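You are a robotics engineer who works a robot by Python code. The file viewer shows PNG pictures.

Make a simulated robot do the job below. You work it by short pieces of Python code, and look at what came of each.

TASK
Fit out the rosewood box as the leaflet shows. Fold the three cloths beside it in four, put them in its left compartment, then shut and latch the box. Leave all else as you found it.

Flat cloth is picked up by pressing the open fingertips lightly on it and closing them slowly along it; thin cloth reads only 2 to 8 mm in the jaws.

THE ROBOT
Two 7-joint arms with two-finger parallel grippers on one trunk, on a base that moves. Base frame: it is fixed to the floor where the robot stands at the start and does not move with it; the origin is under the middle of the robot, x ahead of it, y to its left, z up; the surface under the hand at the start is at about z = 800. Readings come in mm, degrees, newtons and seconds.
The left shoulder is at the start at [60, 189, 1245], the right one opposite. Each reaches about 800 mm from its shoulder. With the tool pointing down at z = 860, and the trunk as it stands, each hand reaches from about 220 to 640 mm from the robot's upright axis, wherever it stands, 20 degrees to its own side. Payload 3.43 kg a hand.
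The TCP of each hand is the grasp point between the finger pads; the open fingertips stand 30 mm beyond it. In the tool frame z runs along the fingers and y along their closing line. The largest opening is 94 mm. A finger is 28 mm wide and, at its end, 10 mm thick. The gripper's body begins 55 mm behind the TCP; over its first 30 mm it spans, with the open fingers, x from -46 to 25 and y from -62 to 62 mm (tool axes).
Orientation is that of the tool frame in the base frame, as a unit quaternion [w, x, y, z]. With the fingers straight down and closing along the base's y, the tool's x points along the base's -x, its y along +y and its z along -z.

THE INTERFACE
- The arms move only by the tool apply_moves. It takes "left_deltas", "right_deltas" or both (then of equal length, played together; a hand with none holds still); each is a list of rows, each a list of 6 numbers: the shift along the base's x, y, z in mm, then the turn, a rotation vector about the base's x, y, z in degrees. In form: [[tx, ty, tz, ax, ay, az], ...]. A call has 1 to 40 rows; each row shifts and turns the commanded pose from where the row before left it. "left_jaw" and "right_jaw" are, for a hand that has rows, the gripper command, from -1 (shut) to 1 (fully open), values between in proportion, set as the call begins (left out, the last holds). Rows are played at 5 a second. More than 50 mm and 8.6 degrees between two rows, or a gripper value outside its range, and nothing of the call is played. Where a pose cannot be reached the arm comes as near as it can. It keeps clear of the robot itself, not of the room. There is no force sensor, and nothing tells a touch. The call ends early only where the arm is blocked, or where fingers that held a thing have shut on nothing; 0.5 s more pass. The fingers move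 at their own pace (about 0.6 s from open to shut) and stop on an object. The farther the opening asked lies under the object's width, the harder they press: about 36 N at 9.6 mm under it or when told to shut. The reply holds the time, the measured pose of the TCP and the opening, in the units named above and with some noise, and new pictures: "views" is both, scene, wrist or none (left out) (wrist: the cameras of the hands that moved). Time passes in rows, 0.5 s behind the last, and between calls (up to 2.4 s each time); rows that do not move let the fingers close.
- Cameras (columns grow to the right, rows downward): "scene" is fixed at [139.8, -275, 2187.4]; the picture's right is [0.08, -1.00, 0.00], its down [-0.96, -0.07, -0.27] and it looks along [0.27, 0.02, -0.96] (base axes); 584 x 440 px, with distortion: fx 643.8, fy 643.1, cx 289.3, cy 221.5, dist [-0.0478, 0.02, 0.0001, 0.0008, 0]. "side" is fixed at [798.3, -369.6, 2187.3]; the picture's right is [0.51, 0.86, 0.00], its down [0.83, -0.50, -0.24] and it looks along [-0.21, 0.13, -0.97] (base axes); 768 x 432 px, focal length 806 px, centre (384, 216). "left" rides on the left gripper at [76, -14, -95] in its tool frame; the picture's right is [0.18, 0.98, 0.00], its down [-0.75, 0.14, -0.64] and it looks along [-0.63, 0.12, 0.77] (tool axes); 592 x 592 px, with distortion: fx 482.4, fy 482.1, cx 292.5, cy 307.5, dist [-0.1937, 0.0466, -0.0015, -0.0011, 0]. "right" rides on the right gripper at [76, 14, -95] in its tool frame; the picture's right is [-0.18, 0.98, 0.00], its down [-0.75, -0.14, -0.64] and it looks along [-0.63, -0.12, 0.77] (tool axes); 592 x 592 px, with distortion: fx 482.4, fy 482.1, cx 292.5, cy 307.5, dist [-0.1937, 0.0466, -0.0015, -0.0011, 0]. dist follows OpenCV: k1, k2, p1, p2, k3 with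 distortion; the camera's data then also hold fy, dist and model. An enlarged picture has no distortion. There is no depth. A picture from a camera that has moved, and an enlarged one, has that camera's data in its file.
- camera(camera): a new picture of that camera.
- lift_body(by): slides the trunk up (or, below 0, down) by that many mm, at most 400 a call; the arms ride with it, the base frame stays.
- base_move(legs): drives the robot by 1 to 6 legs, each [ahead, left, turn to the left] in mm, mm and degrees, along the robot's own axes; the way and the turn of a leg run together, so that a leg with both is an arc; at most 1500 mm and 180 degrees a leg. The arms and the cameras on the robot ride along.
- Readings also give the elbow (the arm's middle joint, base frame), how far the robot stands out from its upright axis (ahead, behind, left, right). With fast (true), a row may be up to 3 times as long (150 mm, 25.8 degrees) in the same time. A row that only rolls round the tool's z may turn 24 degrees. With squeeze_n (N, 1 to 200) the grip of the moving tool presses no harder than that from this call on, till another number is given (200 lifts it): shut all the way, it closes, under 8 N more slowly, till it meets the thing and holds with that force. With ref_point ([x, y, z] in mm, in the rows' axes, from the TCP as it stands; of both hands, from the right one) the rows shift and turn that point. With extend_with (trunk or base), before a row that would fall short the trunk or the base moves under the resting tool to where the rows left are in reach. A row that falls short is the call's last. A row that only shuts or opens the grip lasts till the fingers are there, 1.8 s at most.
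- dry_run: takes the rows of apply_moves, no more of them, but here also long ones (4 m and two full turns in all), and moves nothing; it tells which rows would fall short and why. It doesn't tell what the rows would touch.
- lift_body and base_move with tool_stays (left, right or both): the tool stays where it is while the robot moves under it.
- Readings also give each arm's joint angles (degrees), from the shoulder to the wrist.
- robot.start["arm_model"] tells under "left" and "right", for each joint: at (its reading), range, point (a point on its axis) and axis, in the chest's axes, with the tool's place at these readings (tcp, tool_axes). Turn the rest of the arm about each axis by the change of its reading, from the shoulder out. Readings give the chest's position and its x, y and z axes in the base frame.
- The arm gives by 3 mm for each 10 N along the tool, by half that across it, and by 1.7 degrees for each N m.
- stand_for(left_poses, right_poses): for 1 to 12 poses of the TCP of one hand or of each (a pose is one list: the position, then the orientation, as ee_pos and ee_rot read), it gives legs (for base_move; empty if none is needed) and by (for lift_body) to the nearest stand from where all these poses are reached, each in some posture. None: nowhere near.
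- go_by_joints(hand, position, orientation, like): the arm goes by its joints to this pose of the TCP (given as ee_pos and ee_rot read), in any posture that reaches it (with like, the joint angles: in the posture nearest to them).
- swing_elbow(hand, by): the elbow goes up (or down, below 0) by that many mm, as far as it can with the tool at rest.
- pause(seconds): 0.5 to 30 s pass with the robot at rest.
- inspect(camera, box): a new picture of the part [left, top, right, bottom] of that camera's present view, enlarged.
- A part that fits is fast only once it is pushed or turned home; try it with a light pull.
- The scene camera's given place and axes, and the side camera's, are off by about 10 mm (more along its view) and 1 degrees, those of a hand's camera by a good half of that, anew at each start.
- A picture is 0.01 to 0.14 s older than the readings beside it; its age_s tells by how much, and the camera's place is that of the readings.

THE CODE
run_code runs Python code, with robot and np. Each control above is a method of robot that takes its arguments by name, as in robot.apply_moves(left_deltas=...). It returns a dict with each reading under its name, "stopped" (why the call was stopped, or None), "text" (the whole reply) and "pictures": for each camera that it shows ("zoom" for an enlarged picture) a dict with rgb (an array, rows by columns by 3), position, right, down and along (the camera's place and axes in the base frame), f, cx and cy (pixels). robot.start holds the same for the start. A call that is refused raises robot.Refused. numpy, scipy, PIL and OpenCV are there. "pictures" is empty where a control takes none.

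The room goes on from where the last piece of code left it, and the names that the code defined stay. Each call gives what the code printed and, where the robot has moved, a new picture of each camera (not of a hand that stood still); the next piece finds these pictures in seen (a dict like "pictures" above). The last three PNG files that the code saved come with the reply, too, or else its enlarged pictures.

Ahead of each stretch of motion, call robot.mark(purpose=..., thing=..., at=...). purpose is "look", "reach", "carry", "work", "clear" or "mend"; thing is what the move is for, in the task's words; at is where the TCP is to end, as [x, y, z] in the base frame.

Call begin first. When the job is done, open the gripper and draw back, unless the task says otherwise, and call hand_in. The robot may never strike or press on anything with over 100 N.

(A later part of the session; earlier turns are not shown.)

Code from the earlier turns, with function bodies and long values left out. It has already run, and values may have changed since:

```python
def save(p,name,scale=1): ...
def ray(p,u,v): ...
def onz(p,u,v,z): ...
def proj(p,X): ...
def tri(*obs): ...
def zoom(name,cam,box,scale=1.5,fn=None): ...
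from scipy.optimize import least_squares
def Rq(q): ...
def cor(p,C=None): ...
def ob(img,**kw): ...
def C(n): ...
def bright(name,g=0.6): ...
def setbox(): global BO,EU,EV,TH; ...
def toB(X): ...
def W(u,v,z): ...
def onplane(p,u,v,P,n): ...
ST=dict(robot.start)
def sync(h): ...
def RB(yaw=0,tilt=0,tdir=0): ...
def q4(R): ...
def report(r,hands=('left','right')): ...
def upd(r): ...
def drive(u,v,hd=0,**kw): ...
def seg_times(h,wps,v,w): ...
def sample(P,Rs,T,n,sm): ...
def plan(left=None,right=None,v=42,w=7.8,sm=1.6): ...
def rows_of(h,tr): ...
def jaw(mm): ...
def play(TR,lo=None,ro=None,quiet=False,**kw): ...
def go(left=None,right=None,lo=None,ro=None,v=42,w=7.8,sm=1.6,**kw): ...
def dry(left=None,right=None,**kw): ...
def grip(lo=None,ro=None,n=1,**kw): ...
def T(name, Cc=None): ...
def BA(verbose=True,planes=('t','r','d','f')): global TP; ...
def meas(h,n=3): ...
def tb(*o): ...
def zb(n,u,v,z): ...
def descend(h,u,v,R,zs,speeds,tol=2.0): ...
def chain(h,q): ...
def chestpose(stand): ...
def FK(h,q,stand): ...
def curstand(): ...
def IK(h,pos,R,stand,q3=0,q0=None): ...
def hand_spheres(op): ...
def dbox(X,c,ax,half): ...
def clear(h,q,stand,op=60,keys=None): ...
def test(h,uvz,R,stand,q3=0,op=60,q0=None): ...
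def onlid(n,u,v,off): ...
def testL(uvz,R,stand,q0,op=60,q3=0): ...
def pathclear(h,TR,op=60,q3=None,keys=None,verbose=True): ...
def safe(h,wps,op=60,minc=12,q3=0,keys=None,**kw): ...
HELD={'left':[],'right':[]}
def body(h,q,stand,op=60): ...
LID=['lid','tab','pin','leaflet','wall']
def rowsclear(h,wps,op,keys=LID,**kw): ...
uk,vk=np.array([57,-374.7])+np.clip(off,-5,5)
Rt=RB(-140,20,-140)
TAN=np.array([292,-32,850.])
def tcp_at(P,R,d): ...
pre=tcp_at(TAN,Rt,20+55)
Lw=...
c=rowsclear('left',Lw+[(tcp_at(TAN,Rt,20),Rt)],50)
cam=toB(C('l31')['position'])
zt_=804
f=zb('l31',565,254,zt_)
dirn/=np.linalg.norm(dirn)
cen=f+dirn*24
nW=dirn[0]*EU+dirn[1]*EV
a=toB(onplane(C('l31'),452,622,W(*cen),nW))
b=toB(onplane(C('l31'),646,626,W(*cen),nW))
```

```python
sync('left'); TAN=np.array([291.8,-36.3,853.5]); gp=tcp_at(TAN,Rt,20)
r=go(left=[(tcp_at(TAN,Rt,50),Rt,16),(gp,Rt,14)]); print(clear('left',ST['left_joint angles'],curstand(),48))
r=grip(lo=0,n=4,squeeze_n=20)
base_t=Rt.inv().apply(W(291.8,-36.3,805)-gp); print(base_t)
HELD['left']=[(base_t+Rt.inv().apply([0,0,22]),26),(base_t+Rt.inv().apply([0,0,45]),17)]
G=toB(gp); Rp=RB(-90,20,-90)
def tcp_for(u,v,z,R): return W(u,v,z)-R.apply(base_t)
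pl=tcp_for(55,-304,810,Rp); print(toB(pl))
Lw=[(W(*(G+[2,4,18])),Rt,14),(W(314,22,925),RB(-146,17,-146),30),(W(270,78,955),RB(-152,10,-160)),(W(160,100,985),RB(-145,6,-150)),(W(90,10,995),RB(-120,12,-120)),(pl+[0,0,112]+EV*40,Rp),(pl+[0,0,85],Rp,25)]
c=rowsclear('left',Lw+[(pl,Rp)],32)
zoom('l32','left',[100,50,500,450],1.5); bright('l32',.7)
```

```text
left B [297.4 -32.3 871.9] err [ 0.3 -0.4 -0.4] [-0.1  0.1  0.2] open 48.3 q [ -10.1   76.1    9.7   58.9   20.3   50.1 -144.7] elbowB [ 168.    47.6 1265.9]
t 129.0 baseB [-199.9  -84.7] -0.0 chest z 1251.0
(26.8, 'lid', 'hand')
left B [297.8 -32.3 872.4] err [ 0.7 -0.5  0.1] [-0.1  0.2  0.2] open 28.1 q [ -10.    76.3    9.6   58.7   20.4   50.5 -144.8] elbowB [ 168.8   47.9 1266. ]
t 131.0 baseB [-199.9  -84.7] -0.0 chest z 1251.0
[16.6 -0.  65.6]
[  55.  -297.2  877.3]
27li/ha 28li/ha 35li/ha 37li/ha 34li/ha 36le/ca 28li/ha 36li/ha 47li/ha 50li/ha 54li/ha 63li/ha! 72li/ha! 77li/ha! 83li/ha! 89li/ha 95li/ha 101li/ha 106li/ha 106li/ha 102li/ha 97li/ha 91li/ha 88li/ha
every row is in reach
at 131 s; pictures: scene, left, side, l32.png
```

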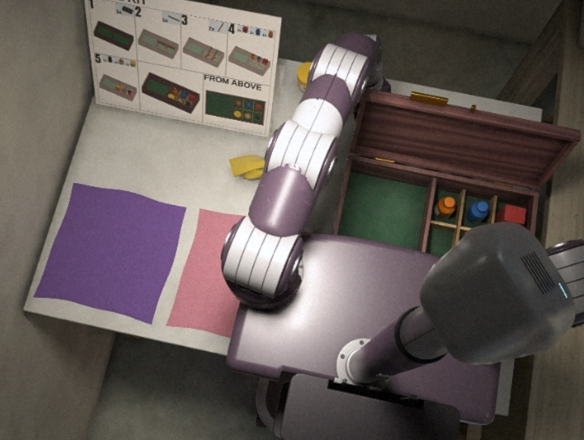

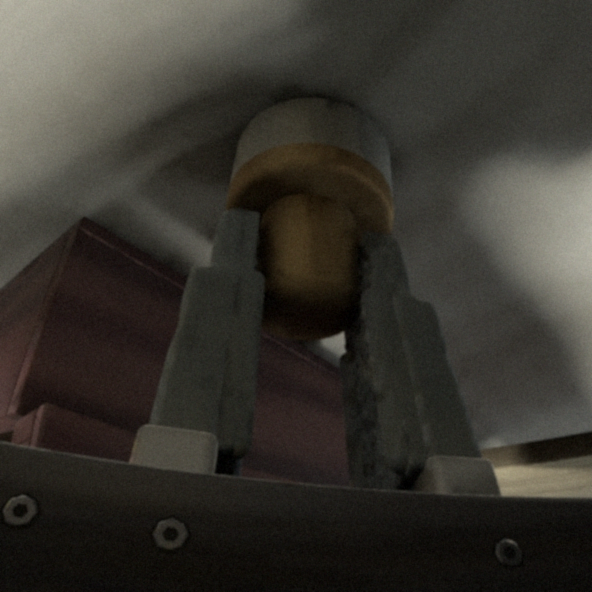

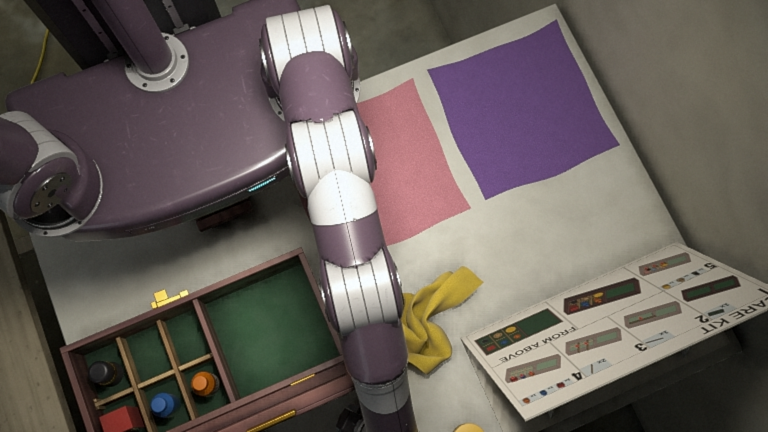

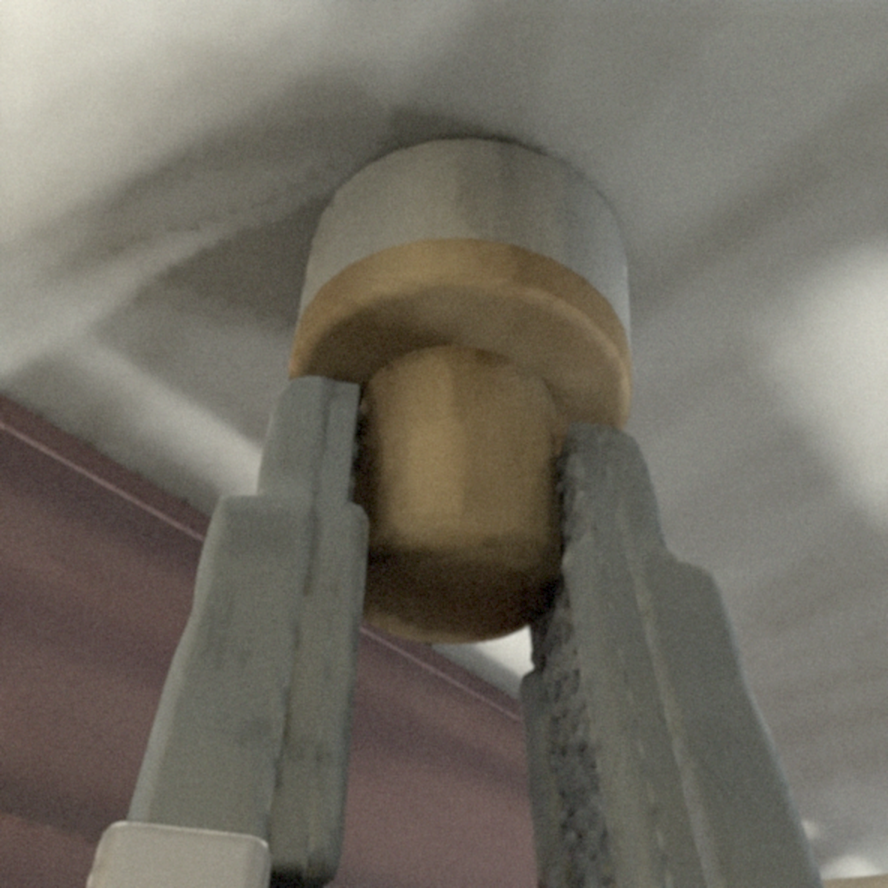

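```python
robot.mark(purpose='carry',thing='tan brush',at=pl.tolist())
r=go(left=Lw)
zoom('l33','left',[0,0,592,592],1.6); bright('l33',.8)
zoom('d33','side',[80,310,230,410],1.3); bright('d33',.7)
```

```text
left B [  54.6 -298.   962.6] err [-0.5 -0.8  0.3] [ 0.3  0.1 -0.1] open 28.1 q [ -59.1   40.5   26.    94.3   79.3   10.3 -108.5] elbowB [  -7.9 -121.9 1400. ]
t 135.7 baseB [-199.9  -84.7] -0.0 chest z 1248.0
at 136 s; pictures: scene, left, side, l33.png, d33.png
```

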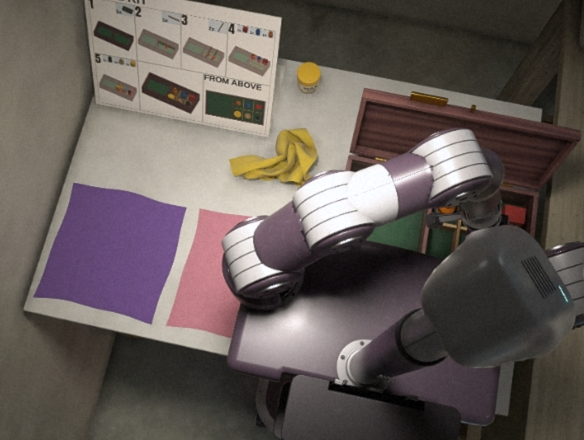

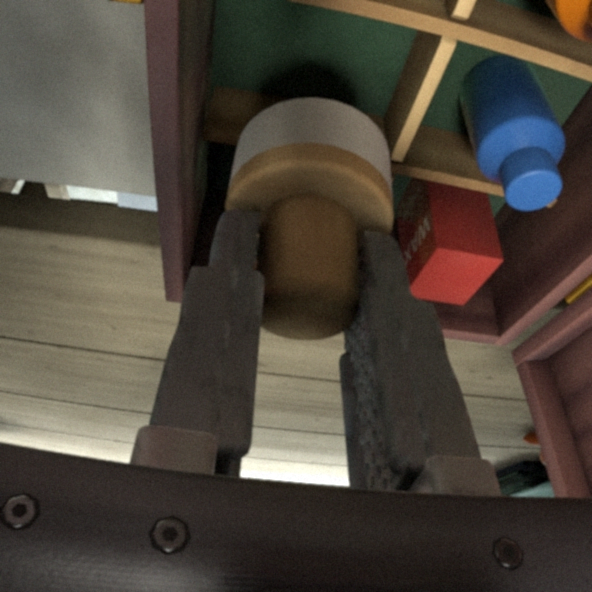

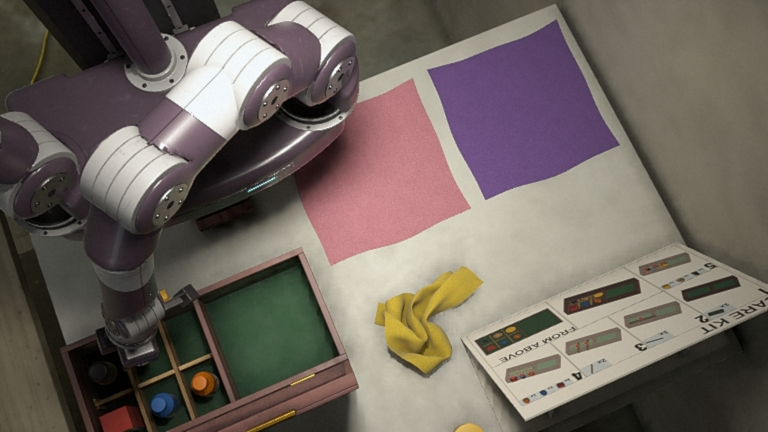

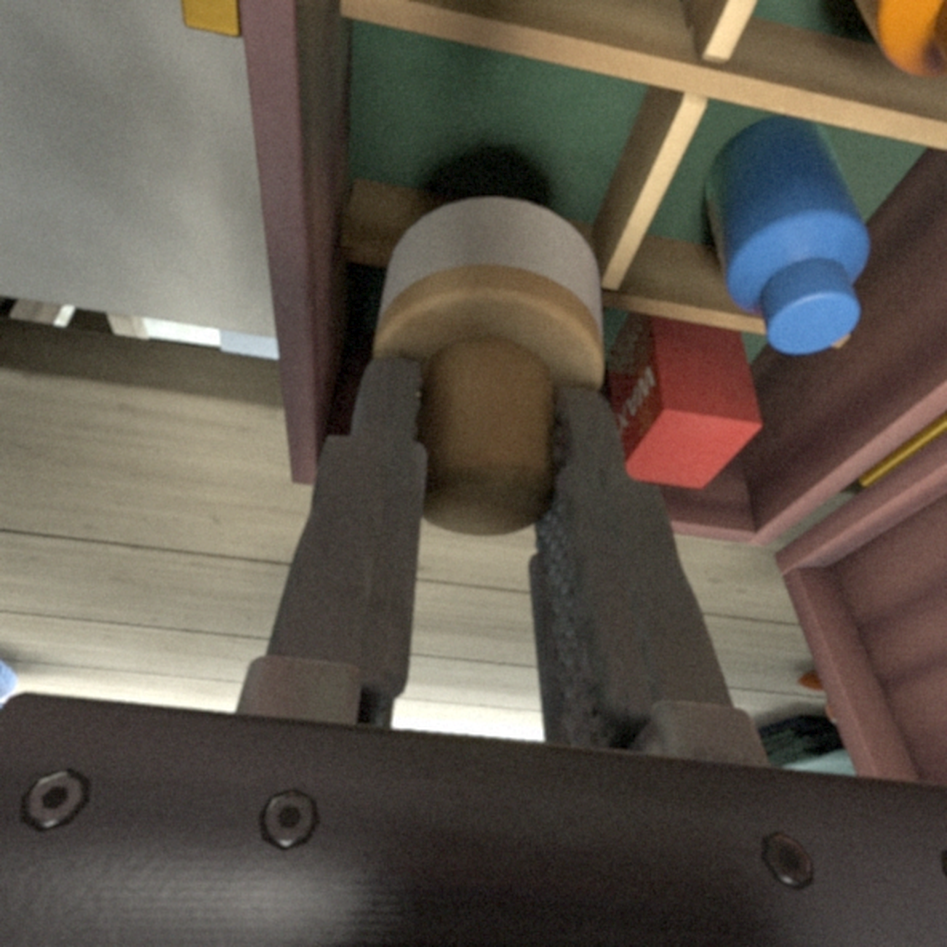

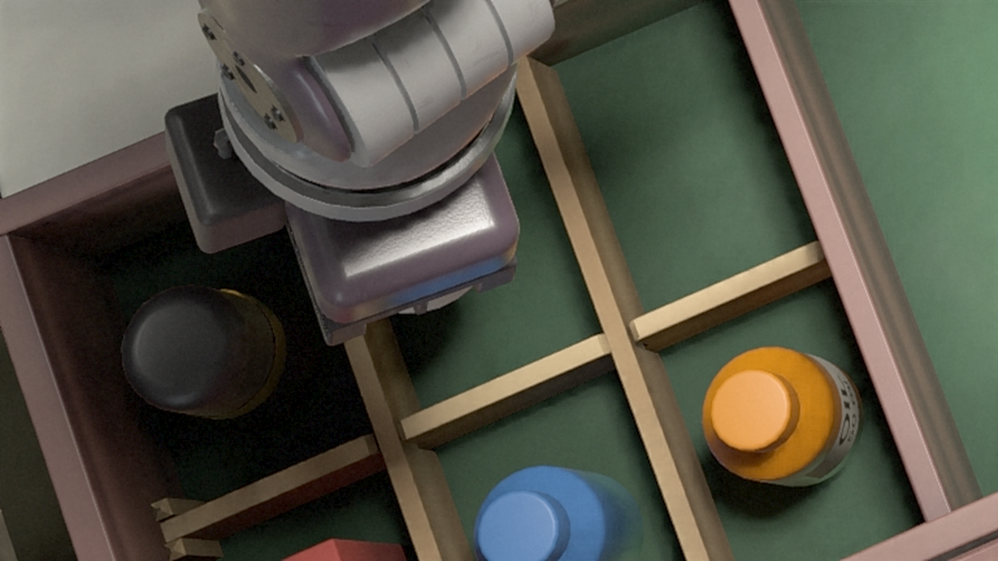

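```python
for z in (840,844,848): 
    a,b=zb('l33',705,78,z),zb('l33',606,297,z); print(z,a,b,np.linalg.norm(a-b),zb('l33',316,484,z+43.5))
a,b=zb('l33',705,78,845),zb('l33',606,297,845); m=(a+b)/2
ut,vt=m[0]-45.5,m[1]; print(ut,vt)
pl=tcp_for(ut,vt,810,Rp)
r=go(left=[(pl+[0,0,65],Rp,18),(pl+[0,0,10],Rp,20),(pl+[0,0,-1.5],Rp,6)])
zc=r['left_ee_pos'][2]
if zc<pl[2]-.3:
    r=go(left=[(pl+[0,0,-6],Rp,5)]); zc=r['left_ee_pos'][2]
print(zc-pl[2])
```

```text
840 [ 101.4 -273.7  840. ] [ 103.  -348.4  840. ] 74.6481150872763 [   7.5 -433.8  883.5]
844 [  99.9 -271.9  844. ] [ 101.5 -344.9  844. ] 72.96880961012764 [   8.4 -426.6  887.5]
848 [  98.5 -270.1  848. ] [ 100.  -341.4  848. ] 71.28950413297879 [   9.2 -419.5  891.5]
54.856781675083255 -307.73519720849947
left B [  54.9 -301.2  879.6] err [-0.  -0.3  3.8] [-0.3  0.2 -0.2] open 28.1 q [ -59.1   47.    43.2   72.9   94.4   10.4 -123.6] elbowB [  -1.  -133.1 1321. ]
t 137.5 baseB [-199.9  -84.7] -0.0 chest z 1248.2
2.3061475842818027
at 137 s; pictures: scene, left, side
```

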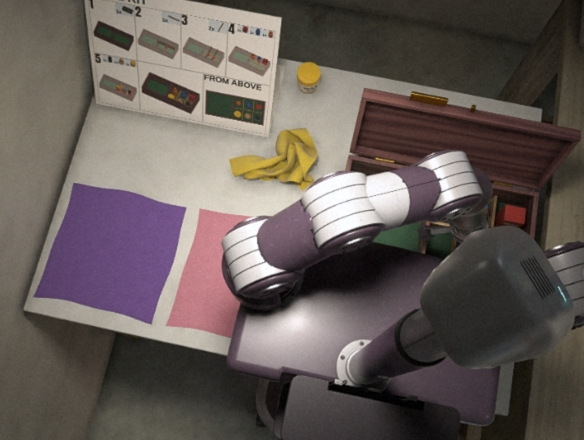

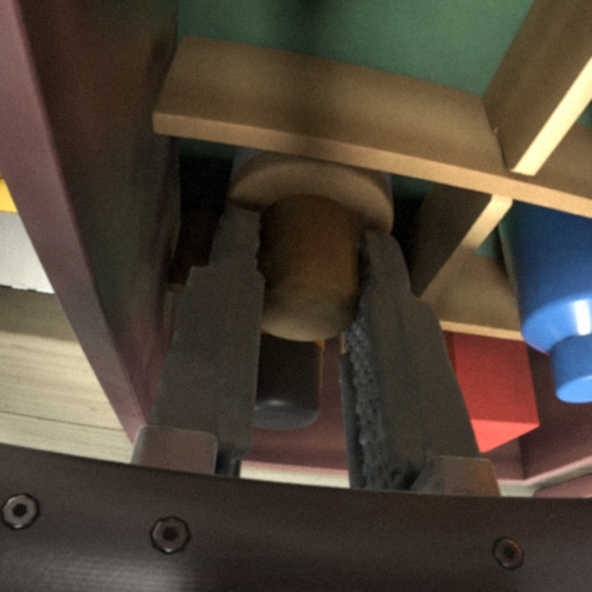

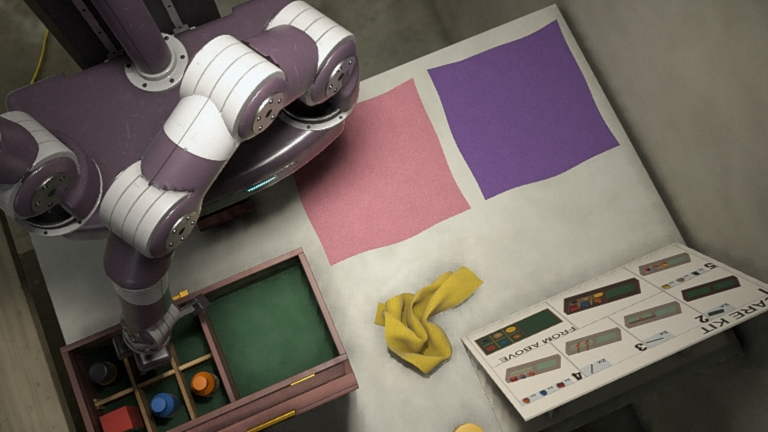

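```python
robot.mark(purpose='clear',thing='tan brush',at=(pl+[0,0,80]).tolist())
r=go(left=[(pl+[0,0,2],Rp,8)],lo=44,sm=1); HELD['left']=[]
WAX=(394,126)
for yaw,t in ((20,4),(35,4),(50,3),(60,0)):
    Rx=RB(yaw,t,90)
    Lw=[(pl+[0,0,40]+EV*10,Rp,25),(W(65,-235,965),RB(-80,10,-90)),(W(105,20,965),RB(-10)),(W(165,108,960),RB(yaw-10)),(W(330,104,935),Rx),(W(*WAX,918),Rx,30)]
    print(yaw,t); c=rowsclear('left',Lw+[(W(*WAX,871),Rx)],76)
```

```text
left B [  54.3 -301.   879.1] err [-0.5 -0.  -0.2] [-0.2  0.  -0.1] open 44.2 q [ -59.3   46.6   43.8   72.7   94.7   10.2 -123.7] elbowB [  -2.  -132.2 1321.2]
t 138.2 baseB [-199.9  -84.7] -0.0 chest z 1247.8
20 4
90li/ha 93li/ha 95li/ha 94li/ha 91li/ha 88li/ha 85li/ha 83li/ha 82li/ha 81li/ha 81li/ha 81li/ha 74li/ha! 68li/ha! 65li/ha! 56li/ha 47li/ha! 39li/ha! 37li/ha! 30li/ca! 27le/ha! 20le/ha! 20le/ha! 29le/ha! 32le/ha!
every row is in reach
35 4
90li/ha 94li/ha 95li/ha 94li/ha 90li/ha 87li/ha 84li/ha 82li/ha 81li/ha 81li/ha 81li/ha 78li/ha! 72li/ha! 66li/ha! 65li/ha! 54li/ha 55li/ha 49li/ha! 41li/ha! 35li/ca! 12li/ca! 16li/ca! 24le/ha! 21le/ha! 28le/ha! 32le/ha!
every row is in reach
50 3
90li/ha 94li/ha 95li/ha 94li/ha 90li/ha 87li/ha 84li/ha 82li/ha 81li/ha 81li/ha 81li/ha 78li/ha! 72li/ha! 68li/ha! 65li/ha! 59li/ha! 51li/ha 51li/ha 53li/ha 53li/ha! 45li/ha! 13li/ca! -2li/ca! 18li/ca! 29le/ha! 24le/ha! 28le/ha! 30le/ha!
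every row is in reach
60 0
90li/ha 94li/ha 95li/ha 94li/ha 91li/ha 87li/ha 85li/ha 83li/ha 82li/ha 81li/ha 81li/ha 80li/ha 74li/ha! 70li/ha! 66li/ha! 66li/ha! 56li/ha! 50li/ha 50li/ha 50li/ha 56li/ha 53li/ha! 32li/ca! -2li/ca! -3li/ca! 28li/ca! 34le/ha! 27le/ha! 30le/ha! 31le/ha!
every row is in reach
at 138 s; pictures: scene, left, side
```

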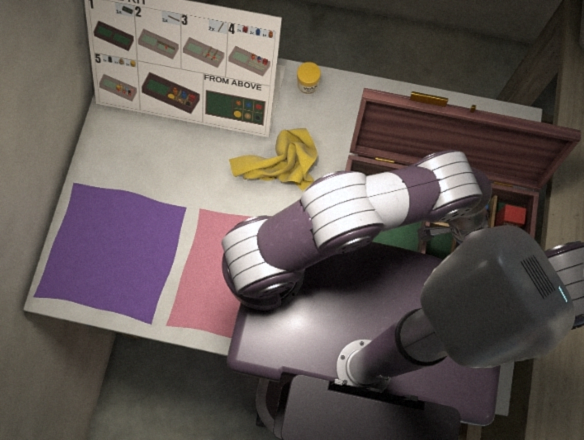

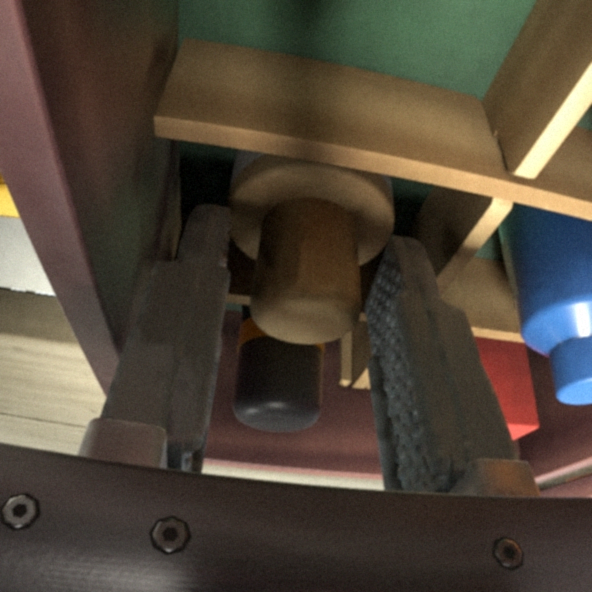

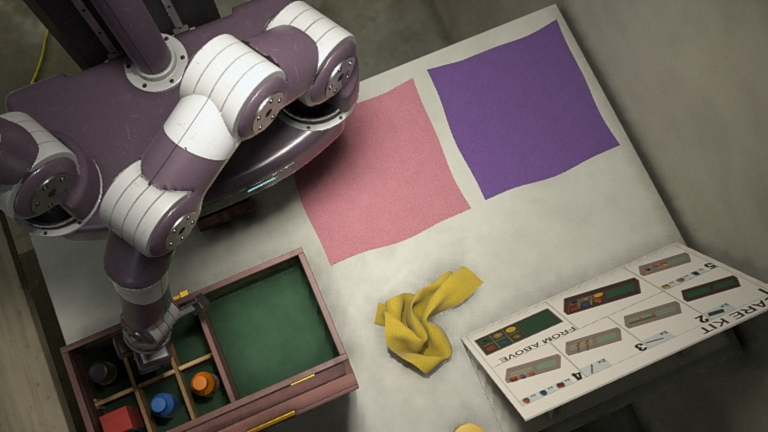

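```python
def rowsclear(h,wps,op,keys=LID,**kw):
    TR=plan(**{h:wps},**kw); st=curstand(); q=np.array(ST[h+'_joint angles']); o=[];v=[]
    for p,R in TR[h]:
        q1,e=IK(h,p,R,st,0,q)
        if e>2:
            for q7 in (-120,0,120):
                q1,e=IK(h,p,R,st,0,[q[0],q[1],0,q[3],0,30,q7])
                if e<2: break
        q=q1; c=clear(h,q,st,op,keys); v.append(c[0]); o.append(f'{c[0]:.0f}{c[1][:2]}/{c[2][:2]}'+('!' if e>2 else ''))
    t=robot.dry_run(**{h+'_deltas':rows_of(h,TR[h])[:40]})['text']; print(' '.join(o)); print(t)
    return np.array(v) if 'every row' in t else np.array([-99.])
Rx=RB(12)
Lw=[(pl+[0,0,40]+EV*10,Rp,25),(W(65,-235,965),RB(-80,10,-90)),(W(105,20,965),RB(-25)),(W(165,98,955),RB(0)),(W(375,97,925),RB(8)),(W(*WAX,912),Rx,25)]
c=rowsclear('left',Lw+[(W(*WAX,871),Rx)],76)
if c.min()>14:
    robot.mark(purpose='reach',thing='wax jar',at=W(*WAX,871).tolist())
    r=go(left=Lw); print(clear('left',ST['left_joint angles'],curstand(),50))
    zoom('l34','left',[60,0,540,480],1.8); bright('l34',.8)
```

```text
90li/ha 94li/ha 95li/ha 94li/ha 90li/ha 85li/ha 81li/ha 78li/ha 76li/ha 74li/ha 75li/ha 66li/ha 59li/ha 57li/ha 44li/ha 32li/ha 36li/ha 35le/ha 26le/ha 26le/ha 15le/ha 20le/ha 20le/wr
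every row is in reach
left B [393.3 125.9 912.2] err [-0.7 -0.   0.2] [-0.1 -0.1 -0.2] open 44.2 q [ 2.7 71.8 12.8 48.5  0.2 46.7  9.1] elbowB [ 170.3  117.7 1278.1]
t 143.9 baseB [-199.9  -84.7] -0.0 chest z 1247.7
(7.1, 'leaflet', 'hand')
at 144 s; pictures: scene, left, side, l34.png
```

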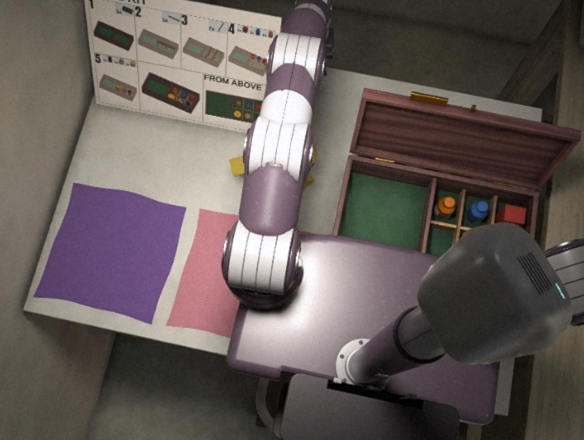

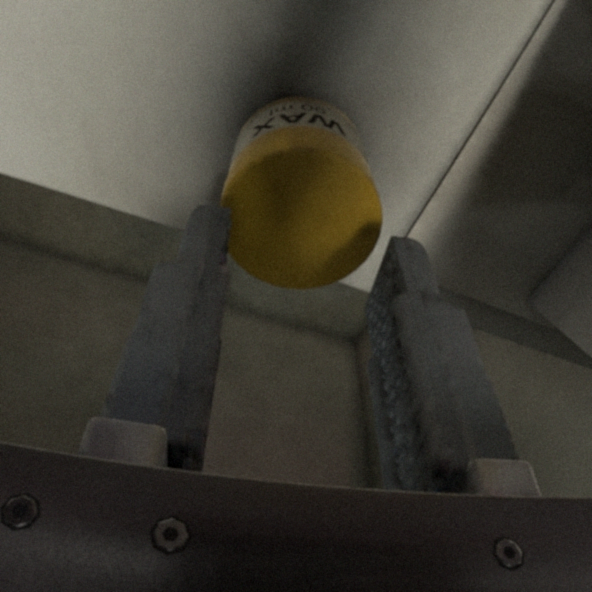

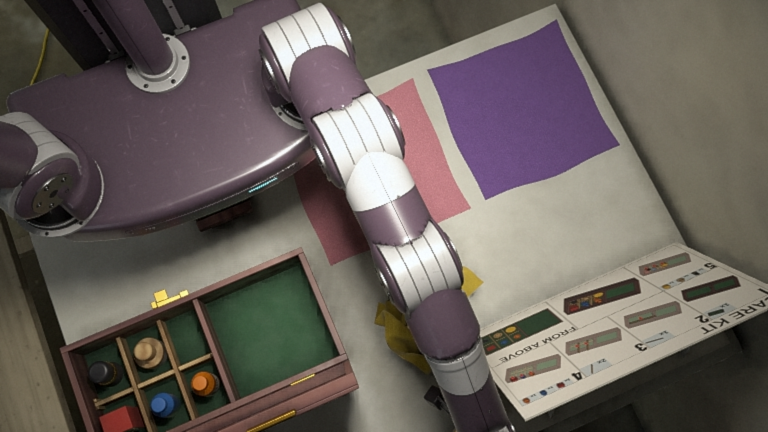

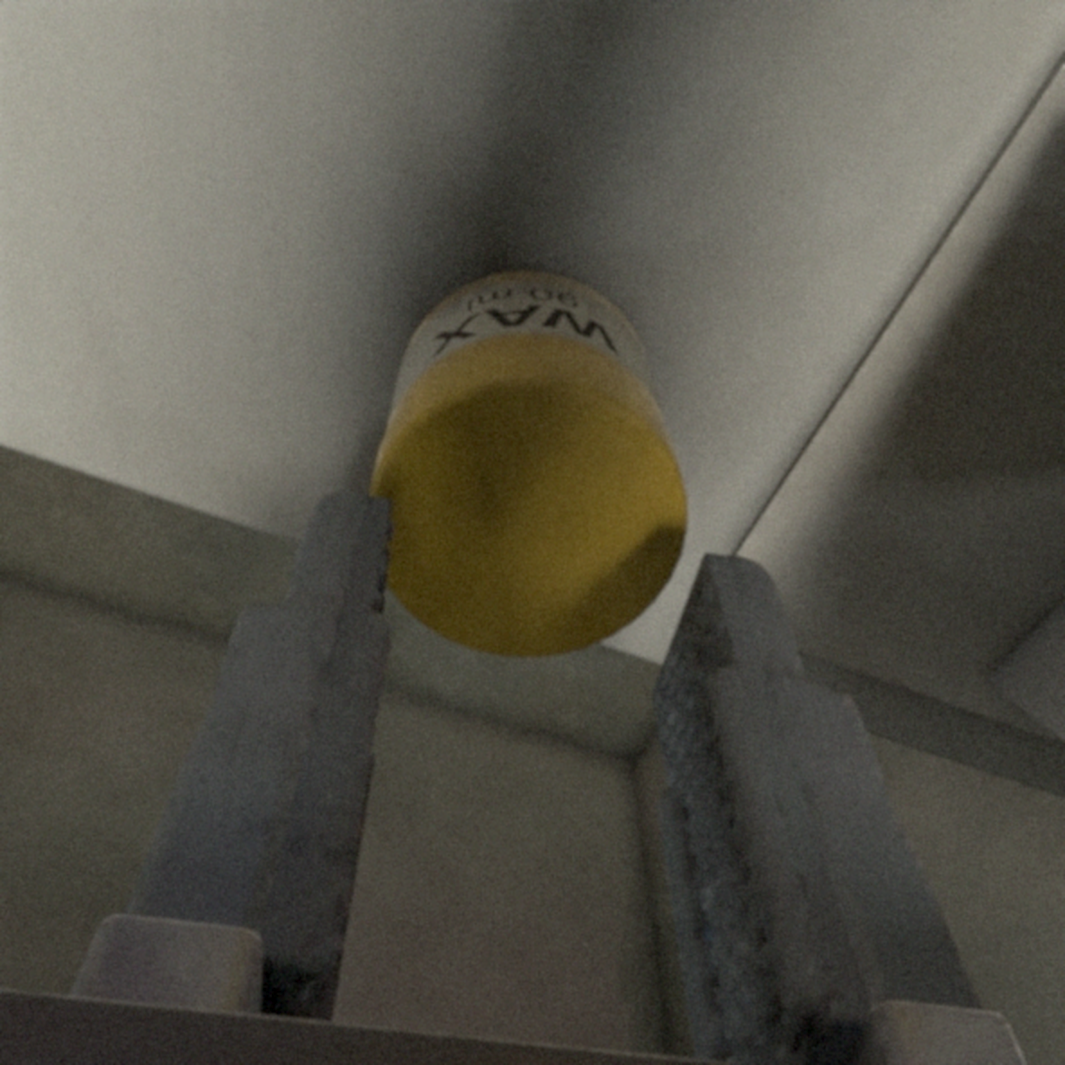

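```python
for z in (854,858,862):
    P=np.array([zb('l34',*uv,z)[:2] for uv in ((530,379),(527,657),(687,515),(440,412),(620,400),(420,620),(640,614))])
    s=least_squares(lambda x:np.linalg.norm(P-x[:2],axis=1)-x[2],[394,126,27]); print(z,s.x,s.fun)
    if z==858: WAX=tuple(s.x[:2])
print(zb('l34',527,270,804))
r=go(left=[(W(*WAX,899),Rx,5),(W(*WAX,871),Rx,15)],lo=72)
r=grip(lo=0,n=4,squeeze_n=25)
HELD['left']=[((0,0,32),28),((0,0,42),28)]
Lw=[(W(*WAX,885),Rx,14),(W(378,97,915),RB(8),28),(W(165,98,970),RB(0)),(W(100,20,985),RB(-35)),(W(64,-205,985),RB(-90)),(W(61,-234,960),RB(-90),25)]
c=rowsclear('left',Lw+[(W(61,-234,878),RB(-90))],54)
```

```text
854 [398.  127.4  28. ] [ 0.2  0.1 -0.1 -0.8  0.6  0.4 -0.4]
858 [395.9 126.4  27.2] [ 0.2  0.1 -0.1 -0.7  0.6  0.3 -0.4]
862 [393.7 125.4  26.5] [ 0.2  0.1 -0.1 -0.7  0.6  0.3 -0.4]
[370.2 115.4 804. ]
left B [395.3 125.9 871. ] err [-0.6 -0.4  0. ] [ 0.  -0.1 -0.2] open 72.0 q [ 2.6 80.4 10.7 42.1  0.1 46.7  9.2] elbowB [ 172.6  117.  1237.1]
t 145.9 baseB [-199.9  -84.7] -0.0 chest z 1247.7
left B [395.7 126.2 871.2] err [-0.2 -0.1  0.2] [ 0.1  0.1 -0.2] open 53.6 q [ 2.7 80.6 10.5 41.9  0.  47.   9.3] elbowB [ 172.1  116.8 1235.9]
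t 147.8 baseB [-199.9  -84.7] -0.0 chest z 1247.7
21le/wr 21le/ha 26le/ha 26le/ha 32le/ha 39li/ha 32li/ha 39li/ha 53li/ha 64li/ha 63li/ha 69li/ha 77li/ha 82li/ha 80li/ha 83li/ha 86li/ha 89li/ha 92li/ha 96li/ha 98li/ha 97li/ha 92li/ha 86li/ha 83li/ha
every row is in reach
at 148 s; pictures: scene, left, side
```

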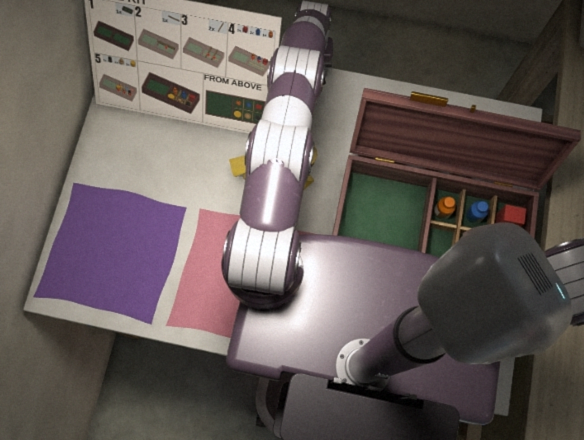

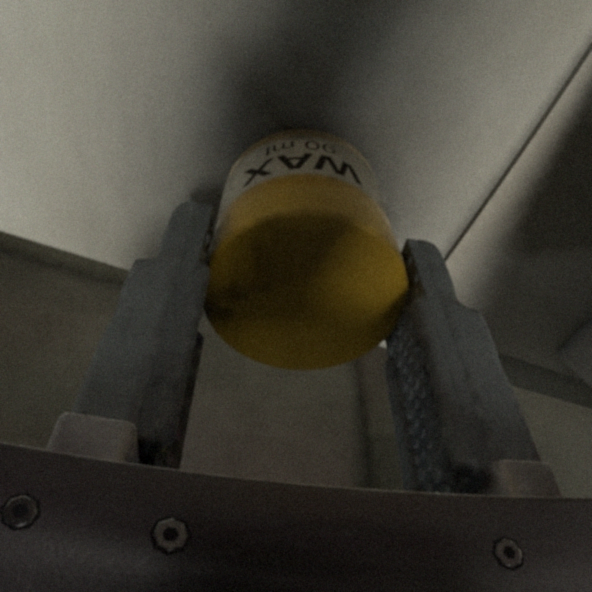

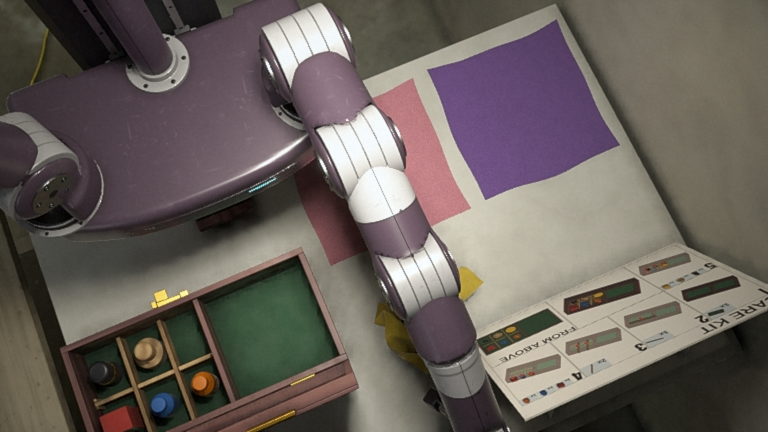

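```python
robot.mark(purpose='carry',thing='wax jar',at=W(61,-234,878).tolist())
r=go(left=Lw)
zoom('l35','left',[0,0,592,592],1.6); bright('l35',.8)
zoom('d35','side',[110,295,260,395],1.3); bright('d35',.7)
```

```text
left B [  59.8 -234.5  960.5] err [-1.2 -0.4  0.5] [-0.2  0.   0.3] open 53.6 q [-58.9  36.6  31.5  89.1   0.1  22.5 -30.7] elbowB [ -10.5 -115.2 1403. ]
t 153.4 baseB [-199.9  -84.7] -0.0 chest z 1247.8
at 153 s; pictures: scene, left, side, l35.png, d35.png
```

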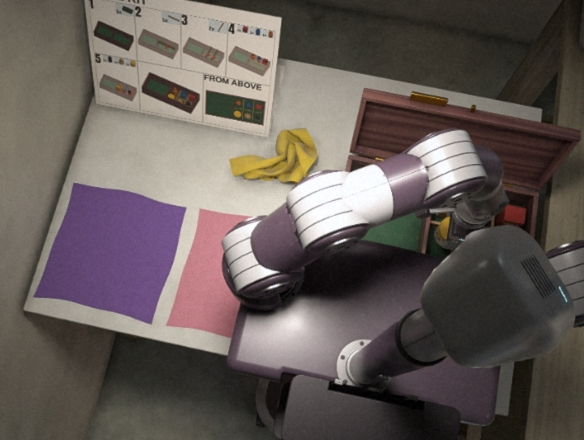

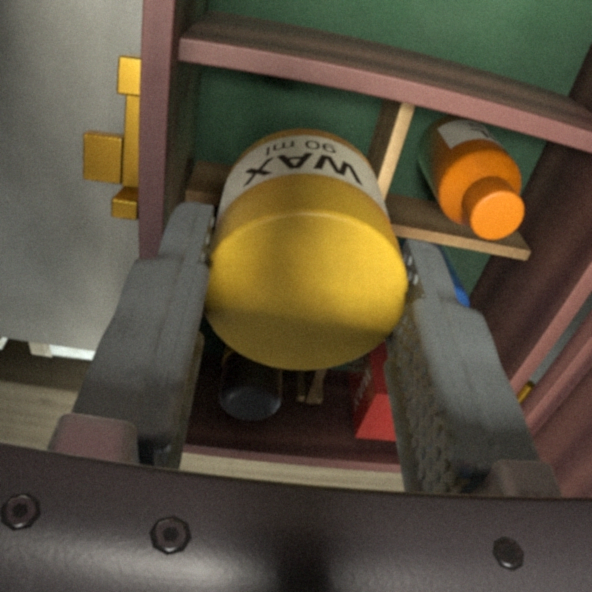

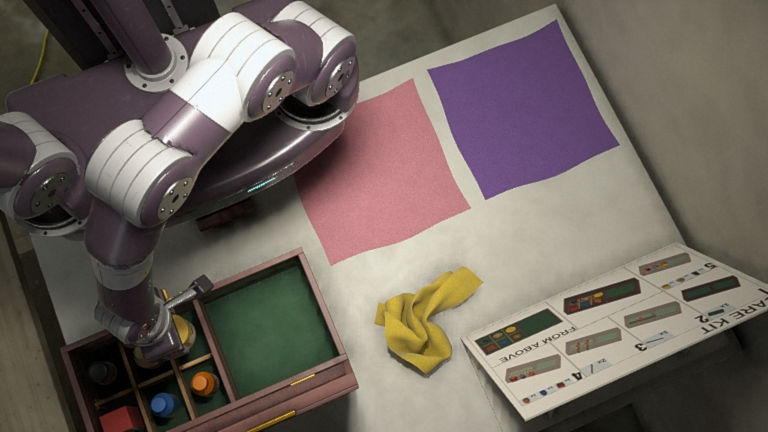

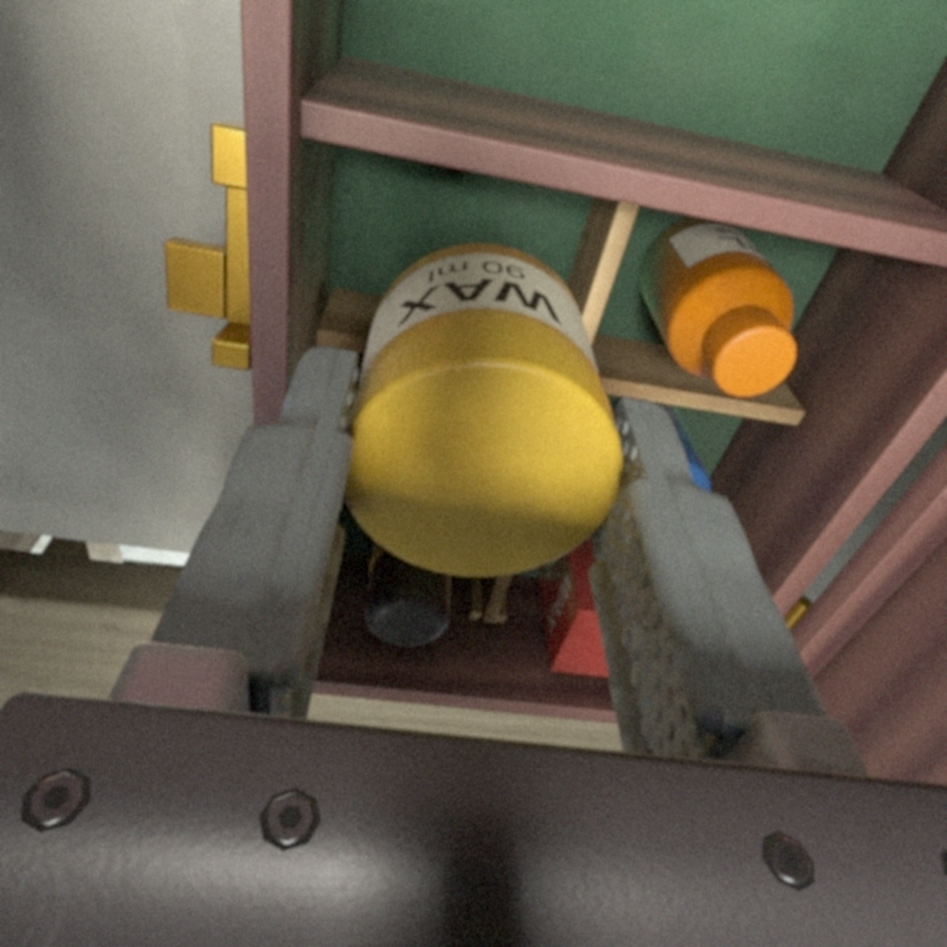

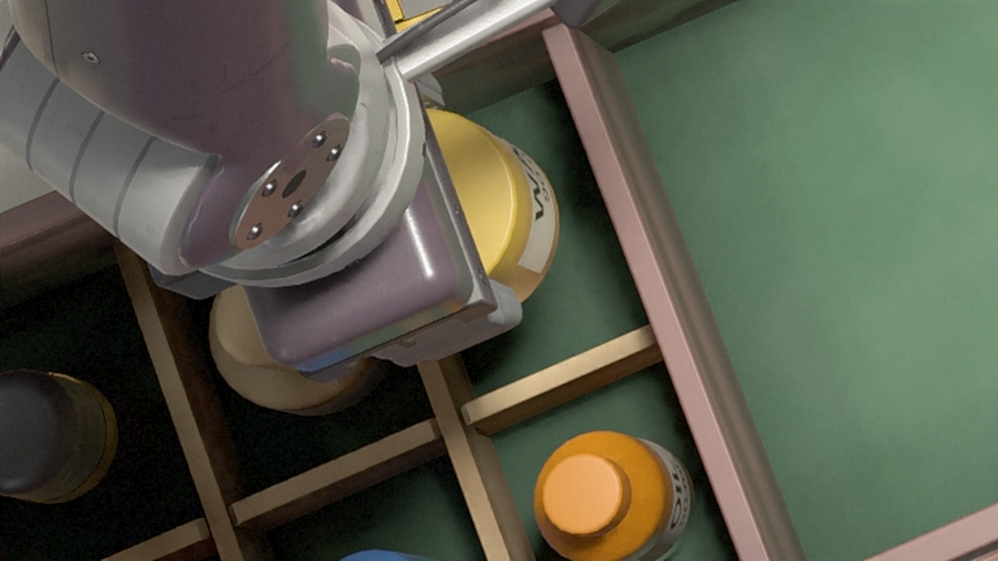

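```python
P=np.array([zb('d35',*uv,890)[:2] for uv in ((559,220),(548,182),(553,252),(538,284),(522,301))])
s=least_squares(lambda x:np.linalg.norm(P-x,axis=1)-26.5,[60,-230]); print('jar foot',s.x,s.fun)
print('hand: mid wall',zb('l35',301,136,879),zb('l35',640,205,879),'cross end',zb('l35',803,411,845),zb('l35',610,379,845),'jar edge',zb('l35',485,243,893))
dv=float(np.clip(-230.5-s.x[1],-4,4)); du=float(np.clip(60-s.x[0],-4,4)); print(du,dv)
uw,vw=61+du,-234+dv
r=go(left=[(W(uw,vw,948),RB(-90),12),(W(uw,vw,925),RB(-90),14)])
if r['left_ee_pos'][2]<927:
    r=go(left=[(W(uw,vw,886),RB(-90),18),(W(uw,vw,875.5),RB(-90),6)]); zc=r['left_ee_pos'][2]
    if zc<876.8:
        r=go(left=[(W(uw,vw,871.5),RB(-90),5)]); zc=r['left_ee_pos'][2]
    if zc<883:
        robot.mark(purpose='clear',thing='wax jar',at=W(uw,vw,950).tolist())
        r=go(left=[(W(uw,vw,zc-.5),RB(-90),8)],lo=62,sm=1); HELD['left']=[]
```

```text
jar foot [  58.7 -234.3] [ 0.2  0.  -0.3  0.   0.1]
hand: mid wall [  10.7 -197.   879. ] [  93.6 -196.6  879. ] cross end [ 189.5 -262.6  845. ] [ 115.  -263.2  845. ] jar edge [  56.5 -208.2  893. ]
1.2764869389636502 3.773687759554093
left B [  61.5 -231.1  925. ] err [-0.9 -0.7  0. ] [-0.1 -0.1  0.3] open 53.6 q [-58.5  41.7  33.   86.3   0.   18.8 -31.1] elbowB [  -2.4 -125.2 1375. ]
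t 154.8 baseB [-199.9  -84.7] -0.0 chest z 1247.8
left B [  62.  -230.7  877.9] err [-0.3 -0.4  2.4] [-0.2  0.   0.3] open 53.6 q [-58.4  49.7  33.8  80.8   0.2  15.5 -31.4] elbowB [   5.5 -137.3 1335.1]
t 156.4 baseB [-199.9  -84.7] -0.0 chest z 1247.9
left B [  61.8 -230.7  878. ] err [-0.5 -0.4  0.6] [-0.  -0.  -0.3] open 61.6 q [-58.4  49.5  33.8  81.    0.1  15.5 -31.7] elbowB [   5.5 -137.3 1335.1]
t 157.1 baseB [-199.9  -84.7] -0.0 chest z 1247.7
at 157 s; pictures: scene, left, side
```

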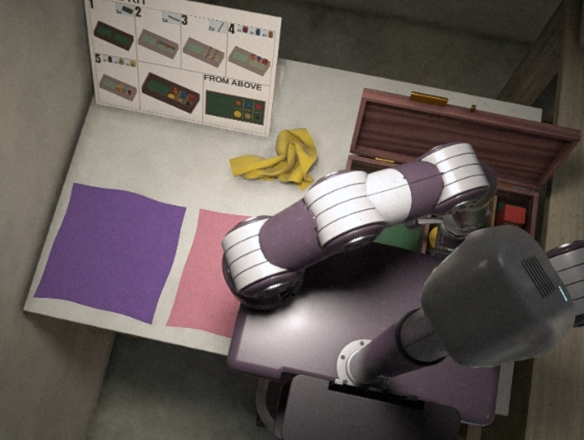

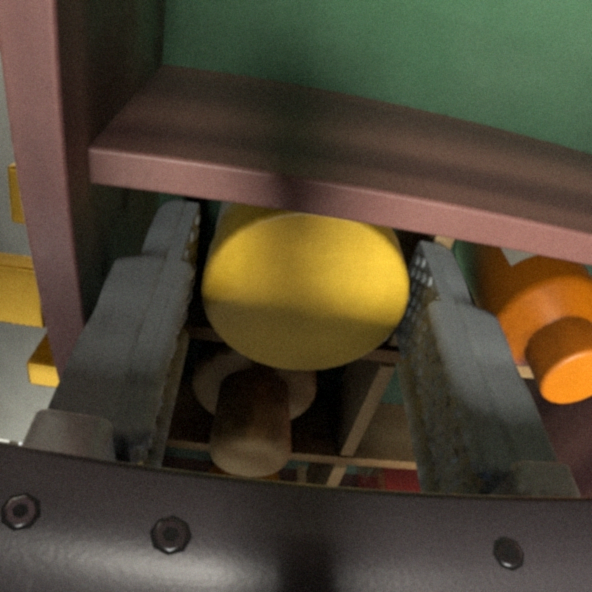

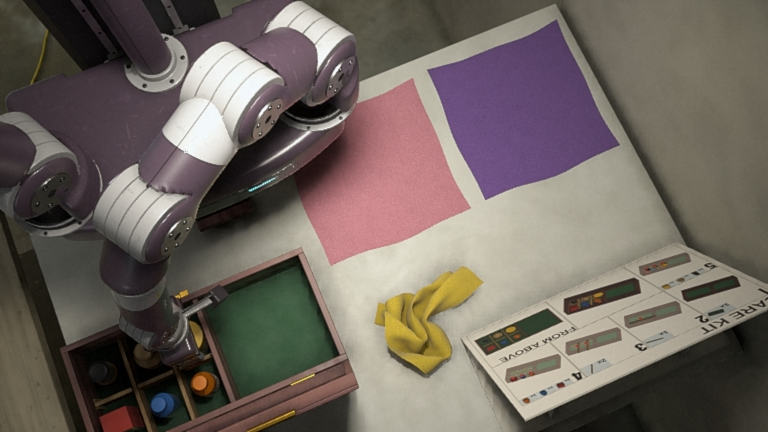

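```python
print(ST['time'], toB(ST['left_ee_pos']), toB(ST['right_ee_pos']))
S35=cor(dict(robot.camera(camera='scene')['pictures']['scene'],cam='scene'))
print('wall foot',[toB(onz(C('Sb'),u,v,0)) for u,v in ((115,335),(103,381))],'table left',zb('d_cloth',824,10,800),zb('d_cloth',1120,560,800))
def arm2(h,p,R,stand,q3=None):
    c,Rc=chestpose(stand); Sh=c+Rc.apply([58.4,189 if h=='left' else -189,0]); w=p-R.apply([0,0,205]); d=w-Sh
    r=np.hypot(d[0],d[1]); e=np.array([d[0]/r,d[1]/r,0]); D=np.hypot(r,d[2]); up=np.array([0,0,1.])
    if q3 is None: q3=np.interp(D,[280,450,560,590],[45,28,10,0])
    b=np.radians(q3+12.2); x,y=158.7+162.5*np.cos(b),162.5*np.sin(b); L=np.hypot(x,y); o=np.arctan2(y,x)
    cs=(L*L+D*D-272.7**2)/(2*L*D)
    if abs(cs)>1: return None
    a=np.arctan2(r,d[2])-np.arccos(cs); dirv=lambda t:e*np.sin(t)+up*np.cos(t)
    p3=Sh+158.7*dirv(a-o); p4=Sh+L*dirv(a); f=w-p4; fa=np.arctan2(f@e,f[2])%(2*np.pi)+np.radians(7.35); ax=dirv(fa); p5=w-185*ax
    tz=R.apply([0,0,1]); j6=np.degrees(np.arccos(np.clip(ax@tz,-1,1))); inward=tz@dirv(fa+np.pi/2)
    sp=[]
    for A,B,rr in ((Sh-100*up,Sh,55),(Sh,p3,50),(p3,p4,48),(p4,p5,45),(p5,w,40)):
        for t in np.linspace(0,1,5): sp.append([*(A*(1-t)+B*t),rr])
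    hs=np.array([(0,0,z,43) for z in (-180,-155,-135)]+hand_spheres(10)+[(84,14 if h=='right' else -14,-105,24),(60,0,-118,11)],float)
    hs[:,:3]=p+R.apply(hs[:,:3])
    return dict(S=np.vstack([sp,hs]),D=D,j6=j6*(1 if inward>-.3*np.sin(np.radians(j6)) else -1),q4=np.degrees(fa-a+o)-q3)
def both(pl,Rl,pr,Rr,stand):
    A,B=arm2('left',pl,Rl,stand),arm2('right',pr,Rr,stand)
    if A is None or B is None: return dict(reach=-1,arms=-1,trunk=-1,j6=-1,wall=-1)
    a,b=A['S'],B['S']; arms=(np.linalg.norm(a[:,None,:3]-b[None,:,:3],axis=2)-a[:,None,3]-b[None,:,3]).min()
    c,Rc=chestpose(stand); X=np.vstack([a[15:],b[15:]]); Y=Rc.inv().apply(X[:,:3]-c)
    fr=158-45*np.clip(np.abs(Y[:,1])/270,0,1)**3
    dx=np.maximum(Y[:,0]-fr,0);dy=np.maximum(np.abs(Y[:,1])-275,0);dz=np.maximum(np.abs(Y[:,2]+120)-28,0)
    allS=np.vstack([a,b])
    return dict(reach=585-max(A['D'],B['D']),arms=arms,trunk=(np.sqrt(dx**2+dy**2+dz**2)-X[:,3]).min(),j6=55-max(A['j6'],B['j6']),wall=630-((allS[:,:3]-BO)@EV+allS[:,3]).max())
def score(poses,stand):
    o=[both(*p,stand) for p in poses]; m={k:round(float(min(x[k] for x in o))) for k in o[0]}
    return min(m['reach']*1.5,m['arms'],m['trunk'],m['j6']*4,m['wall']),m
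def search(poses,us,vs,hs,zs,n=4):
    out=[(*score(poses,(u,v,h,z)),(u,v,h,z)) for u in us for v in vs for h in hs for z in zs]
    for o in sorted(out,key=lambda o:-o[0])[:n]: print(o)
def B1(lean,leftfar=True):
    P=[]
    for v,z,t in ((48,830,0),(170,935,lean/2),(292,830,lean)):
        R=RB(90,t,-90); far,near=(W(10,v,z),R),(W(-218,v,z),R); P.append((*far,*near) if leftfar else (*near,*far))
    return P
for lf in (True,False):
    print('first fold sideways, left far' if lf else 'right far'); search(B1(30,lf),(-530,-490,-450,-410),(100,160,220,280,330),(-40,-20,0,20,40),(1200,1250))
```

```text
157.1 [  61.8 -230.7  878. ] [ -19.6 -520.2 1060.1]
wall foot [array([-242.9,  640.1,    0. ]), array([-398. ,  637.4,    0. ])] table left [-269.   623.2  800. ] [230.2 623.  800. ]
first fold sideways, left far
(13, {'reach': 16, 'arms': 13, 'trunk': 19, 'j6': 6, 'wall': 137}, (-490, 280, -20, 1200))
(4, {'reach': 20, 'arms': 4, 'trunk': 21, 'j6': 7, 'wall': 166}, (-450, 220, 0, 1200))
(3, {'reach': 21, 'arms': 8, 'trunk': 3, 'j6': 6, 'wall': 138}, (-530, 330, -40, 1200))
(2, {'reach': 4, 'arms': 2, 'trunk': 22, 'j6': 5, 'wall': 166}, (-450, 220, 0, 1250))
right far
(-4, {'reach': -1, 'arms': -1, 'trunk': -1, 'j6': -1, 'wall': -1}, (-530, 100, -40, 1200))
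(-4, {'reach': -1, 'arms': -1, 'trunk': -1, 'j6': -1, 'wall': -1}, (-530, 100, -40, 1250))
(-4, {'reach': -1, 'arms': -1, 'trunk': -1, 'j6': -1, 'wall': -1}, (-530, 100, -20, 1200))
(-4, {'reach': -1, 'arms': -1, 'trunk': -1, 'j6': -1, 'wall': -1}, (-530, 100, -20, 1250))
at 157 s; pictures: none, as the robot has not moved
```

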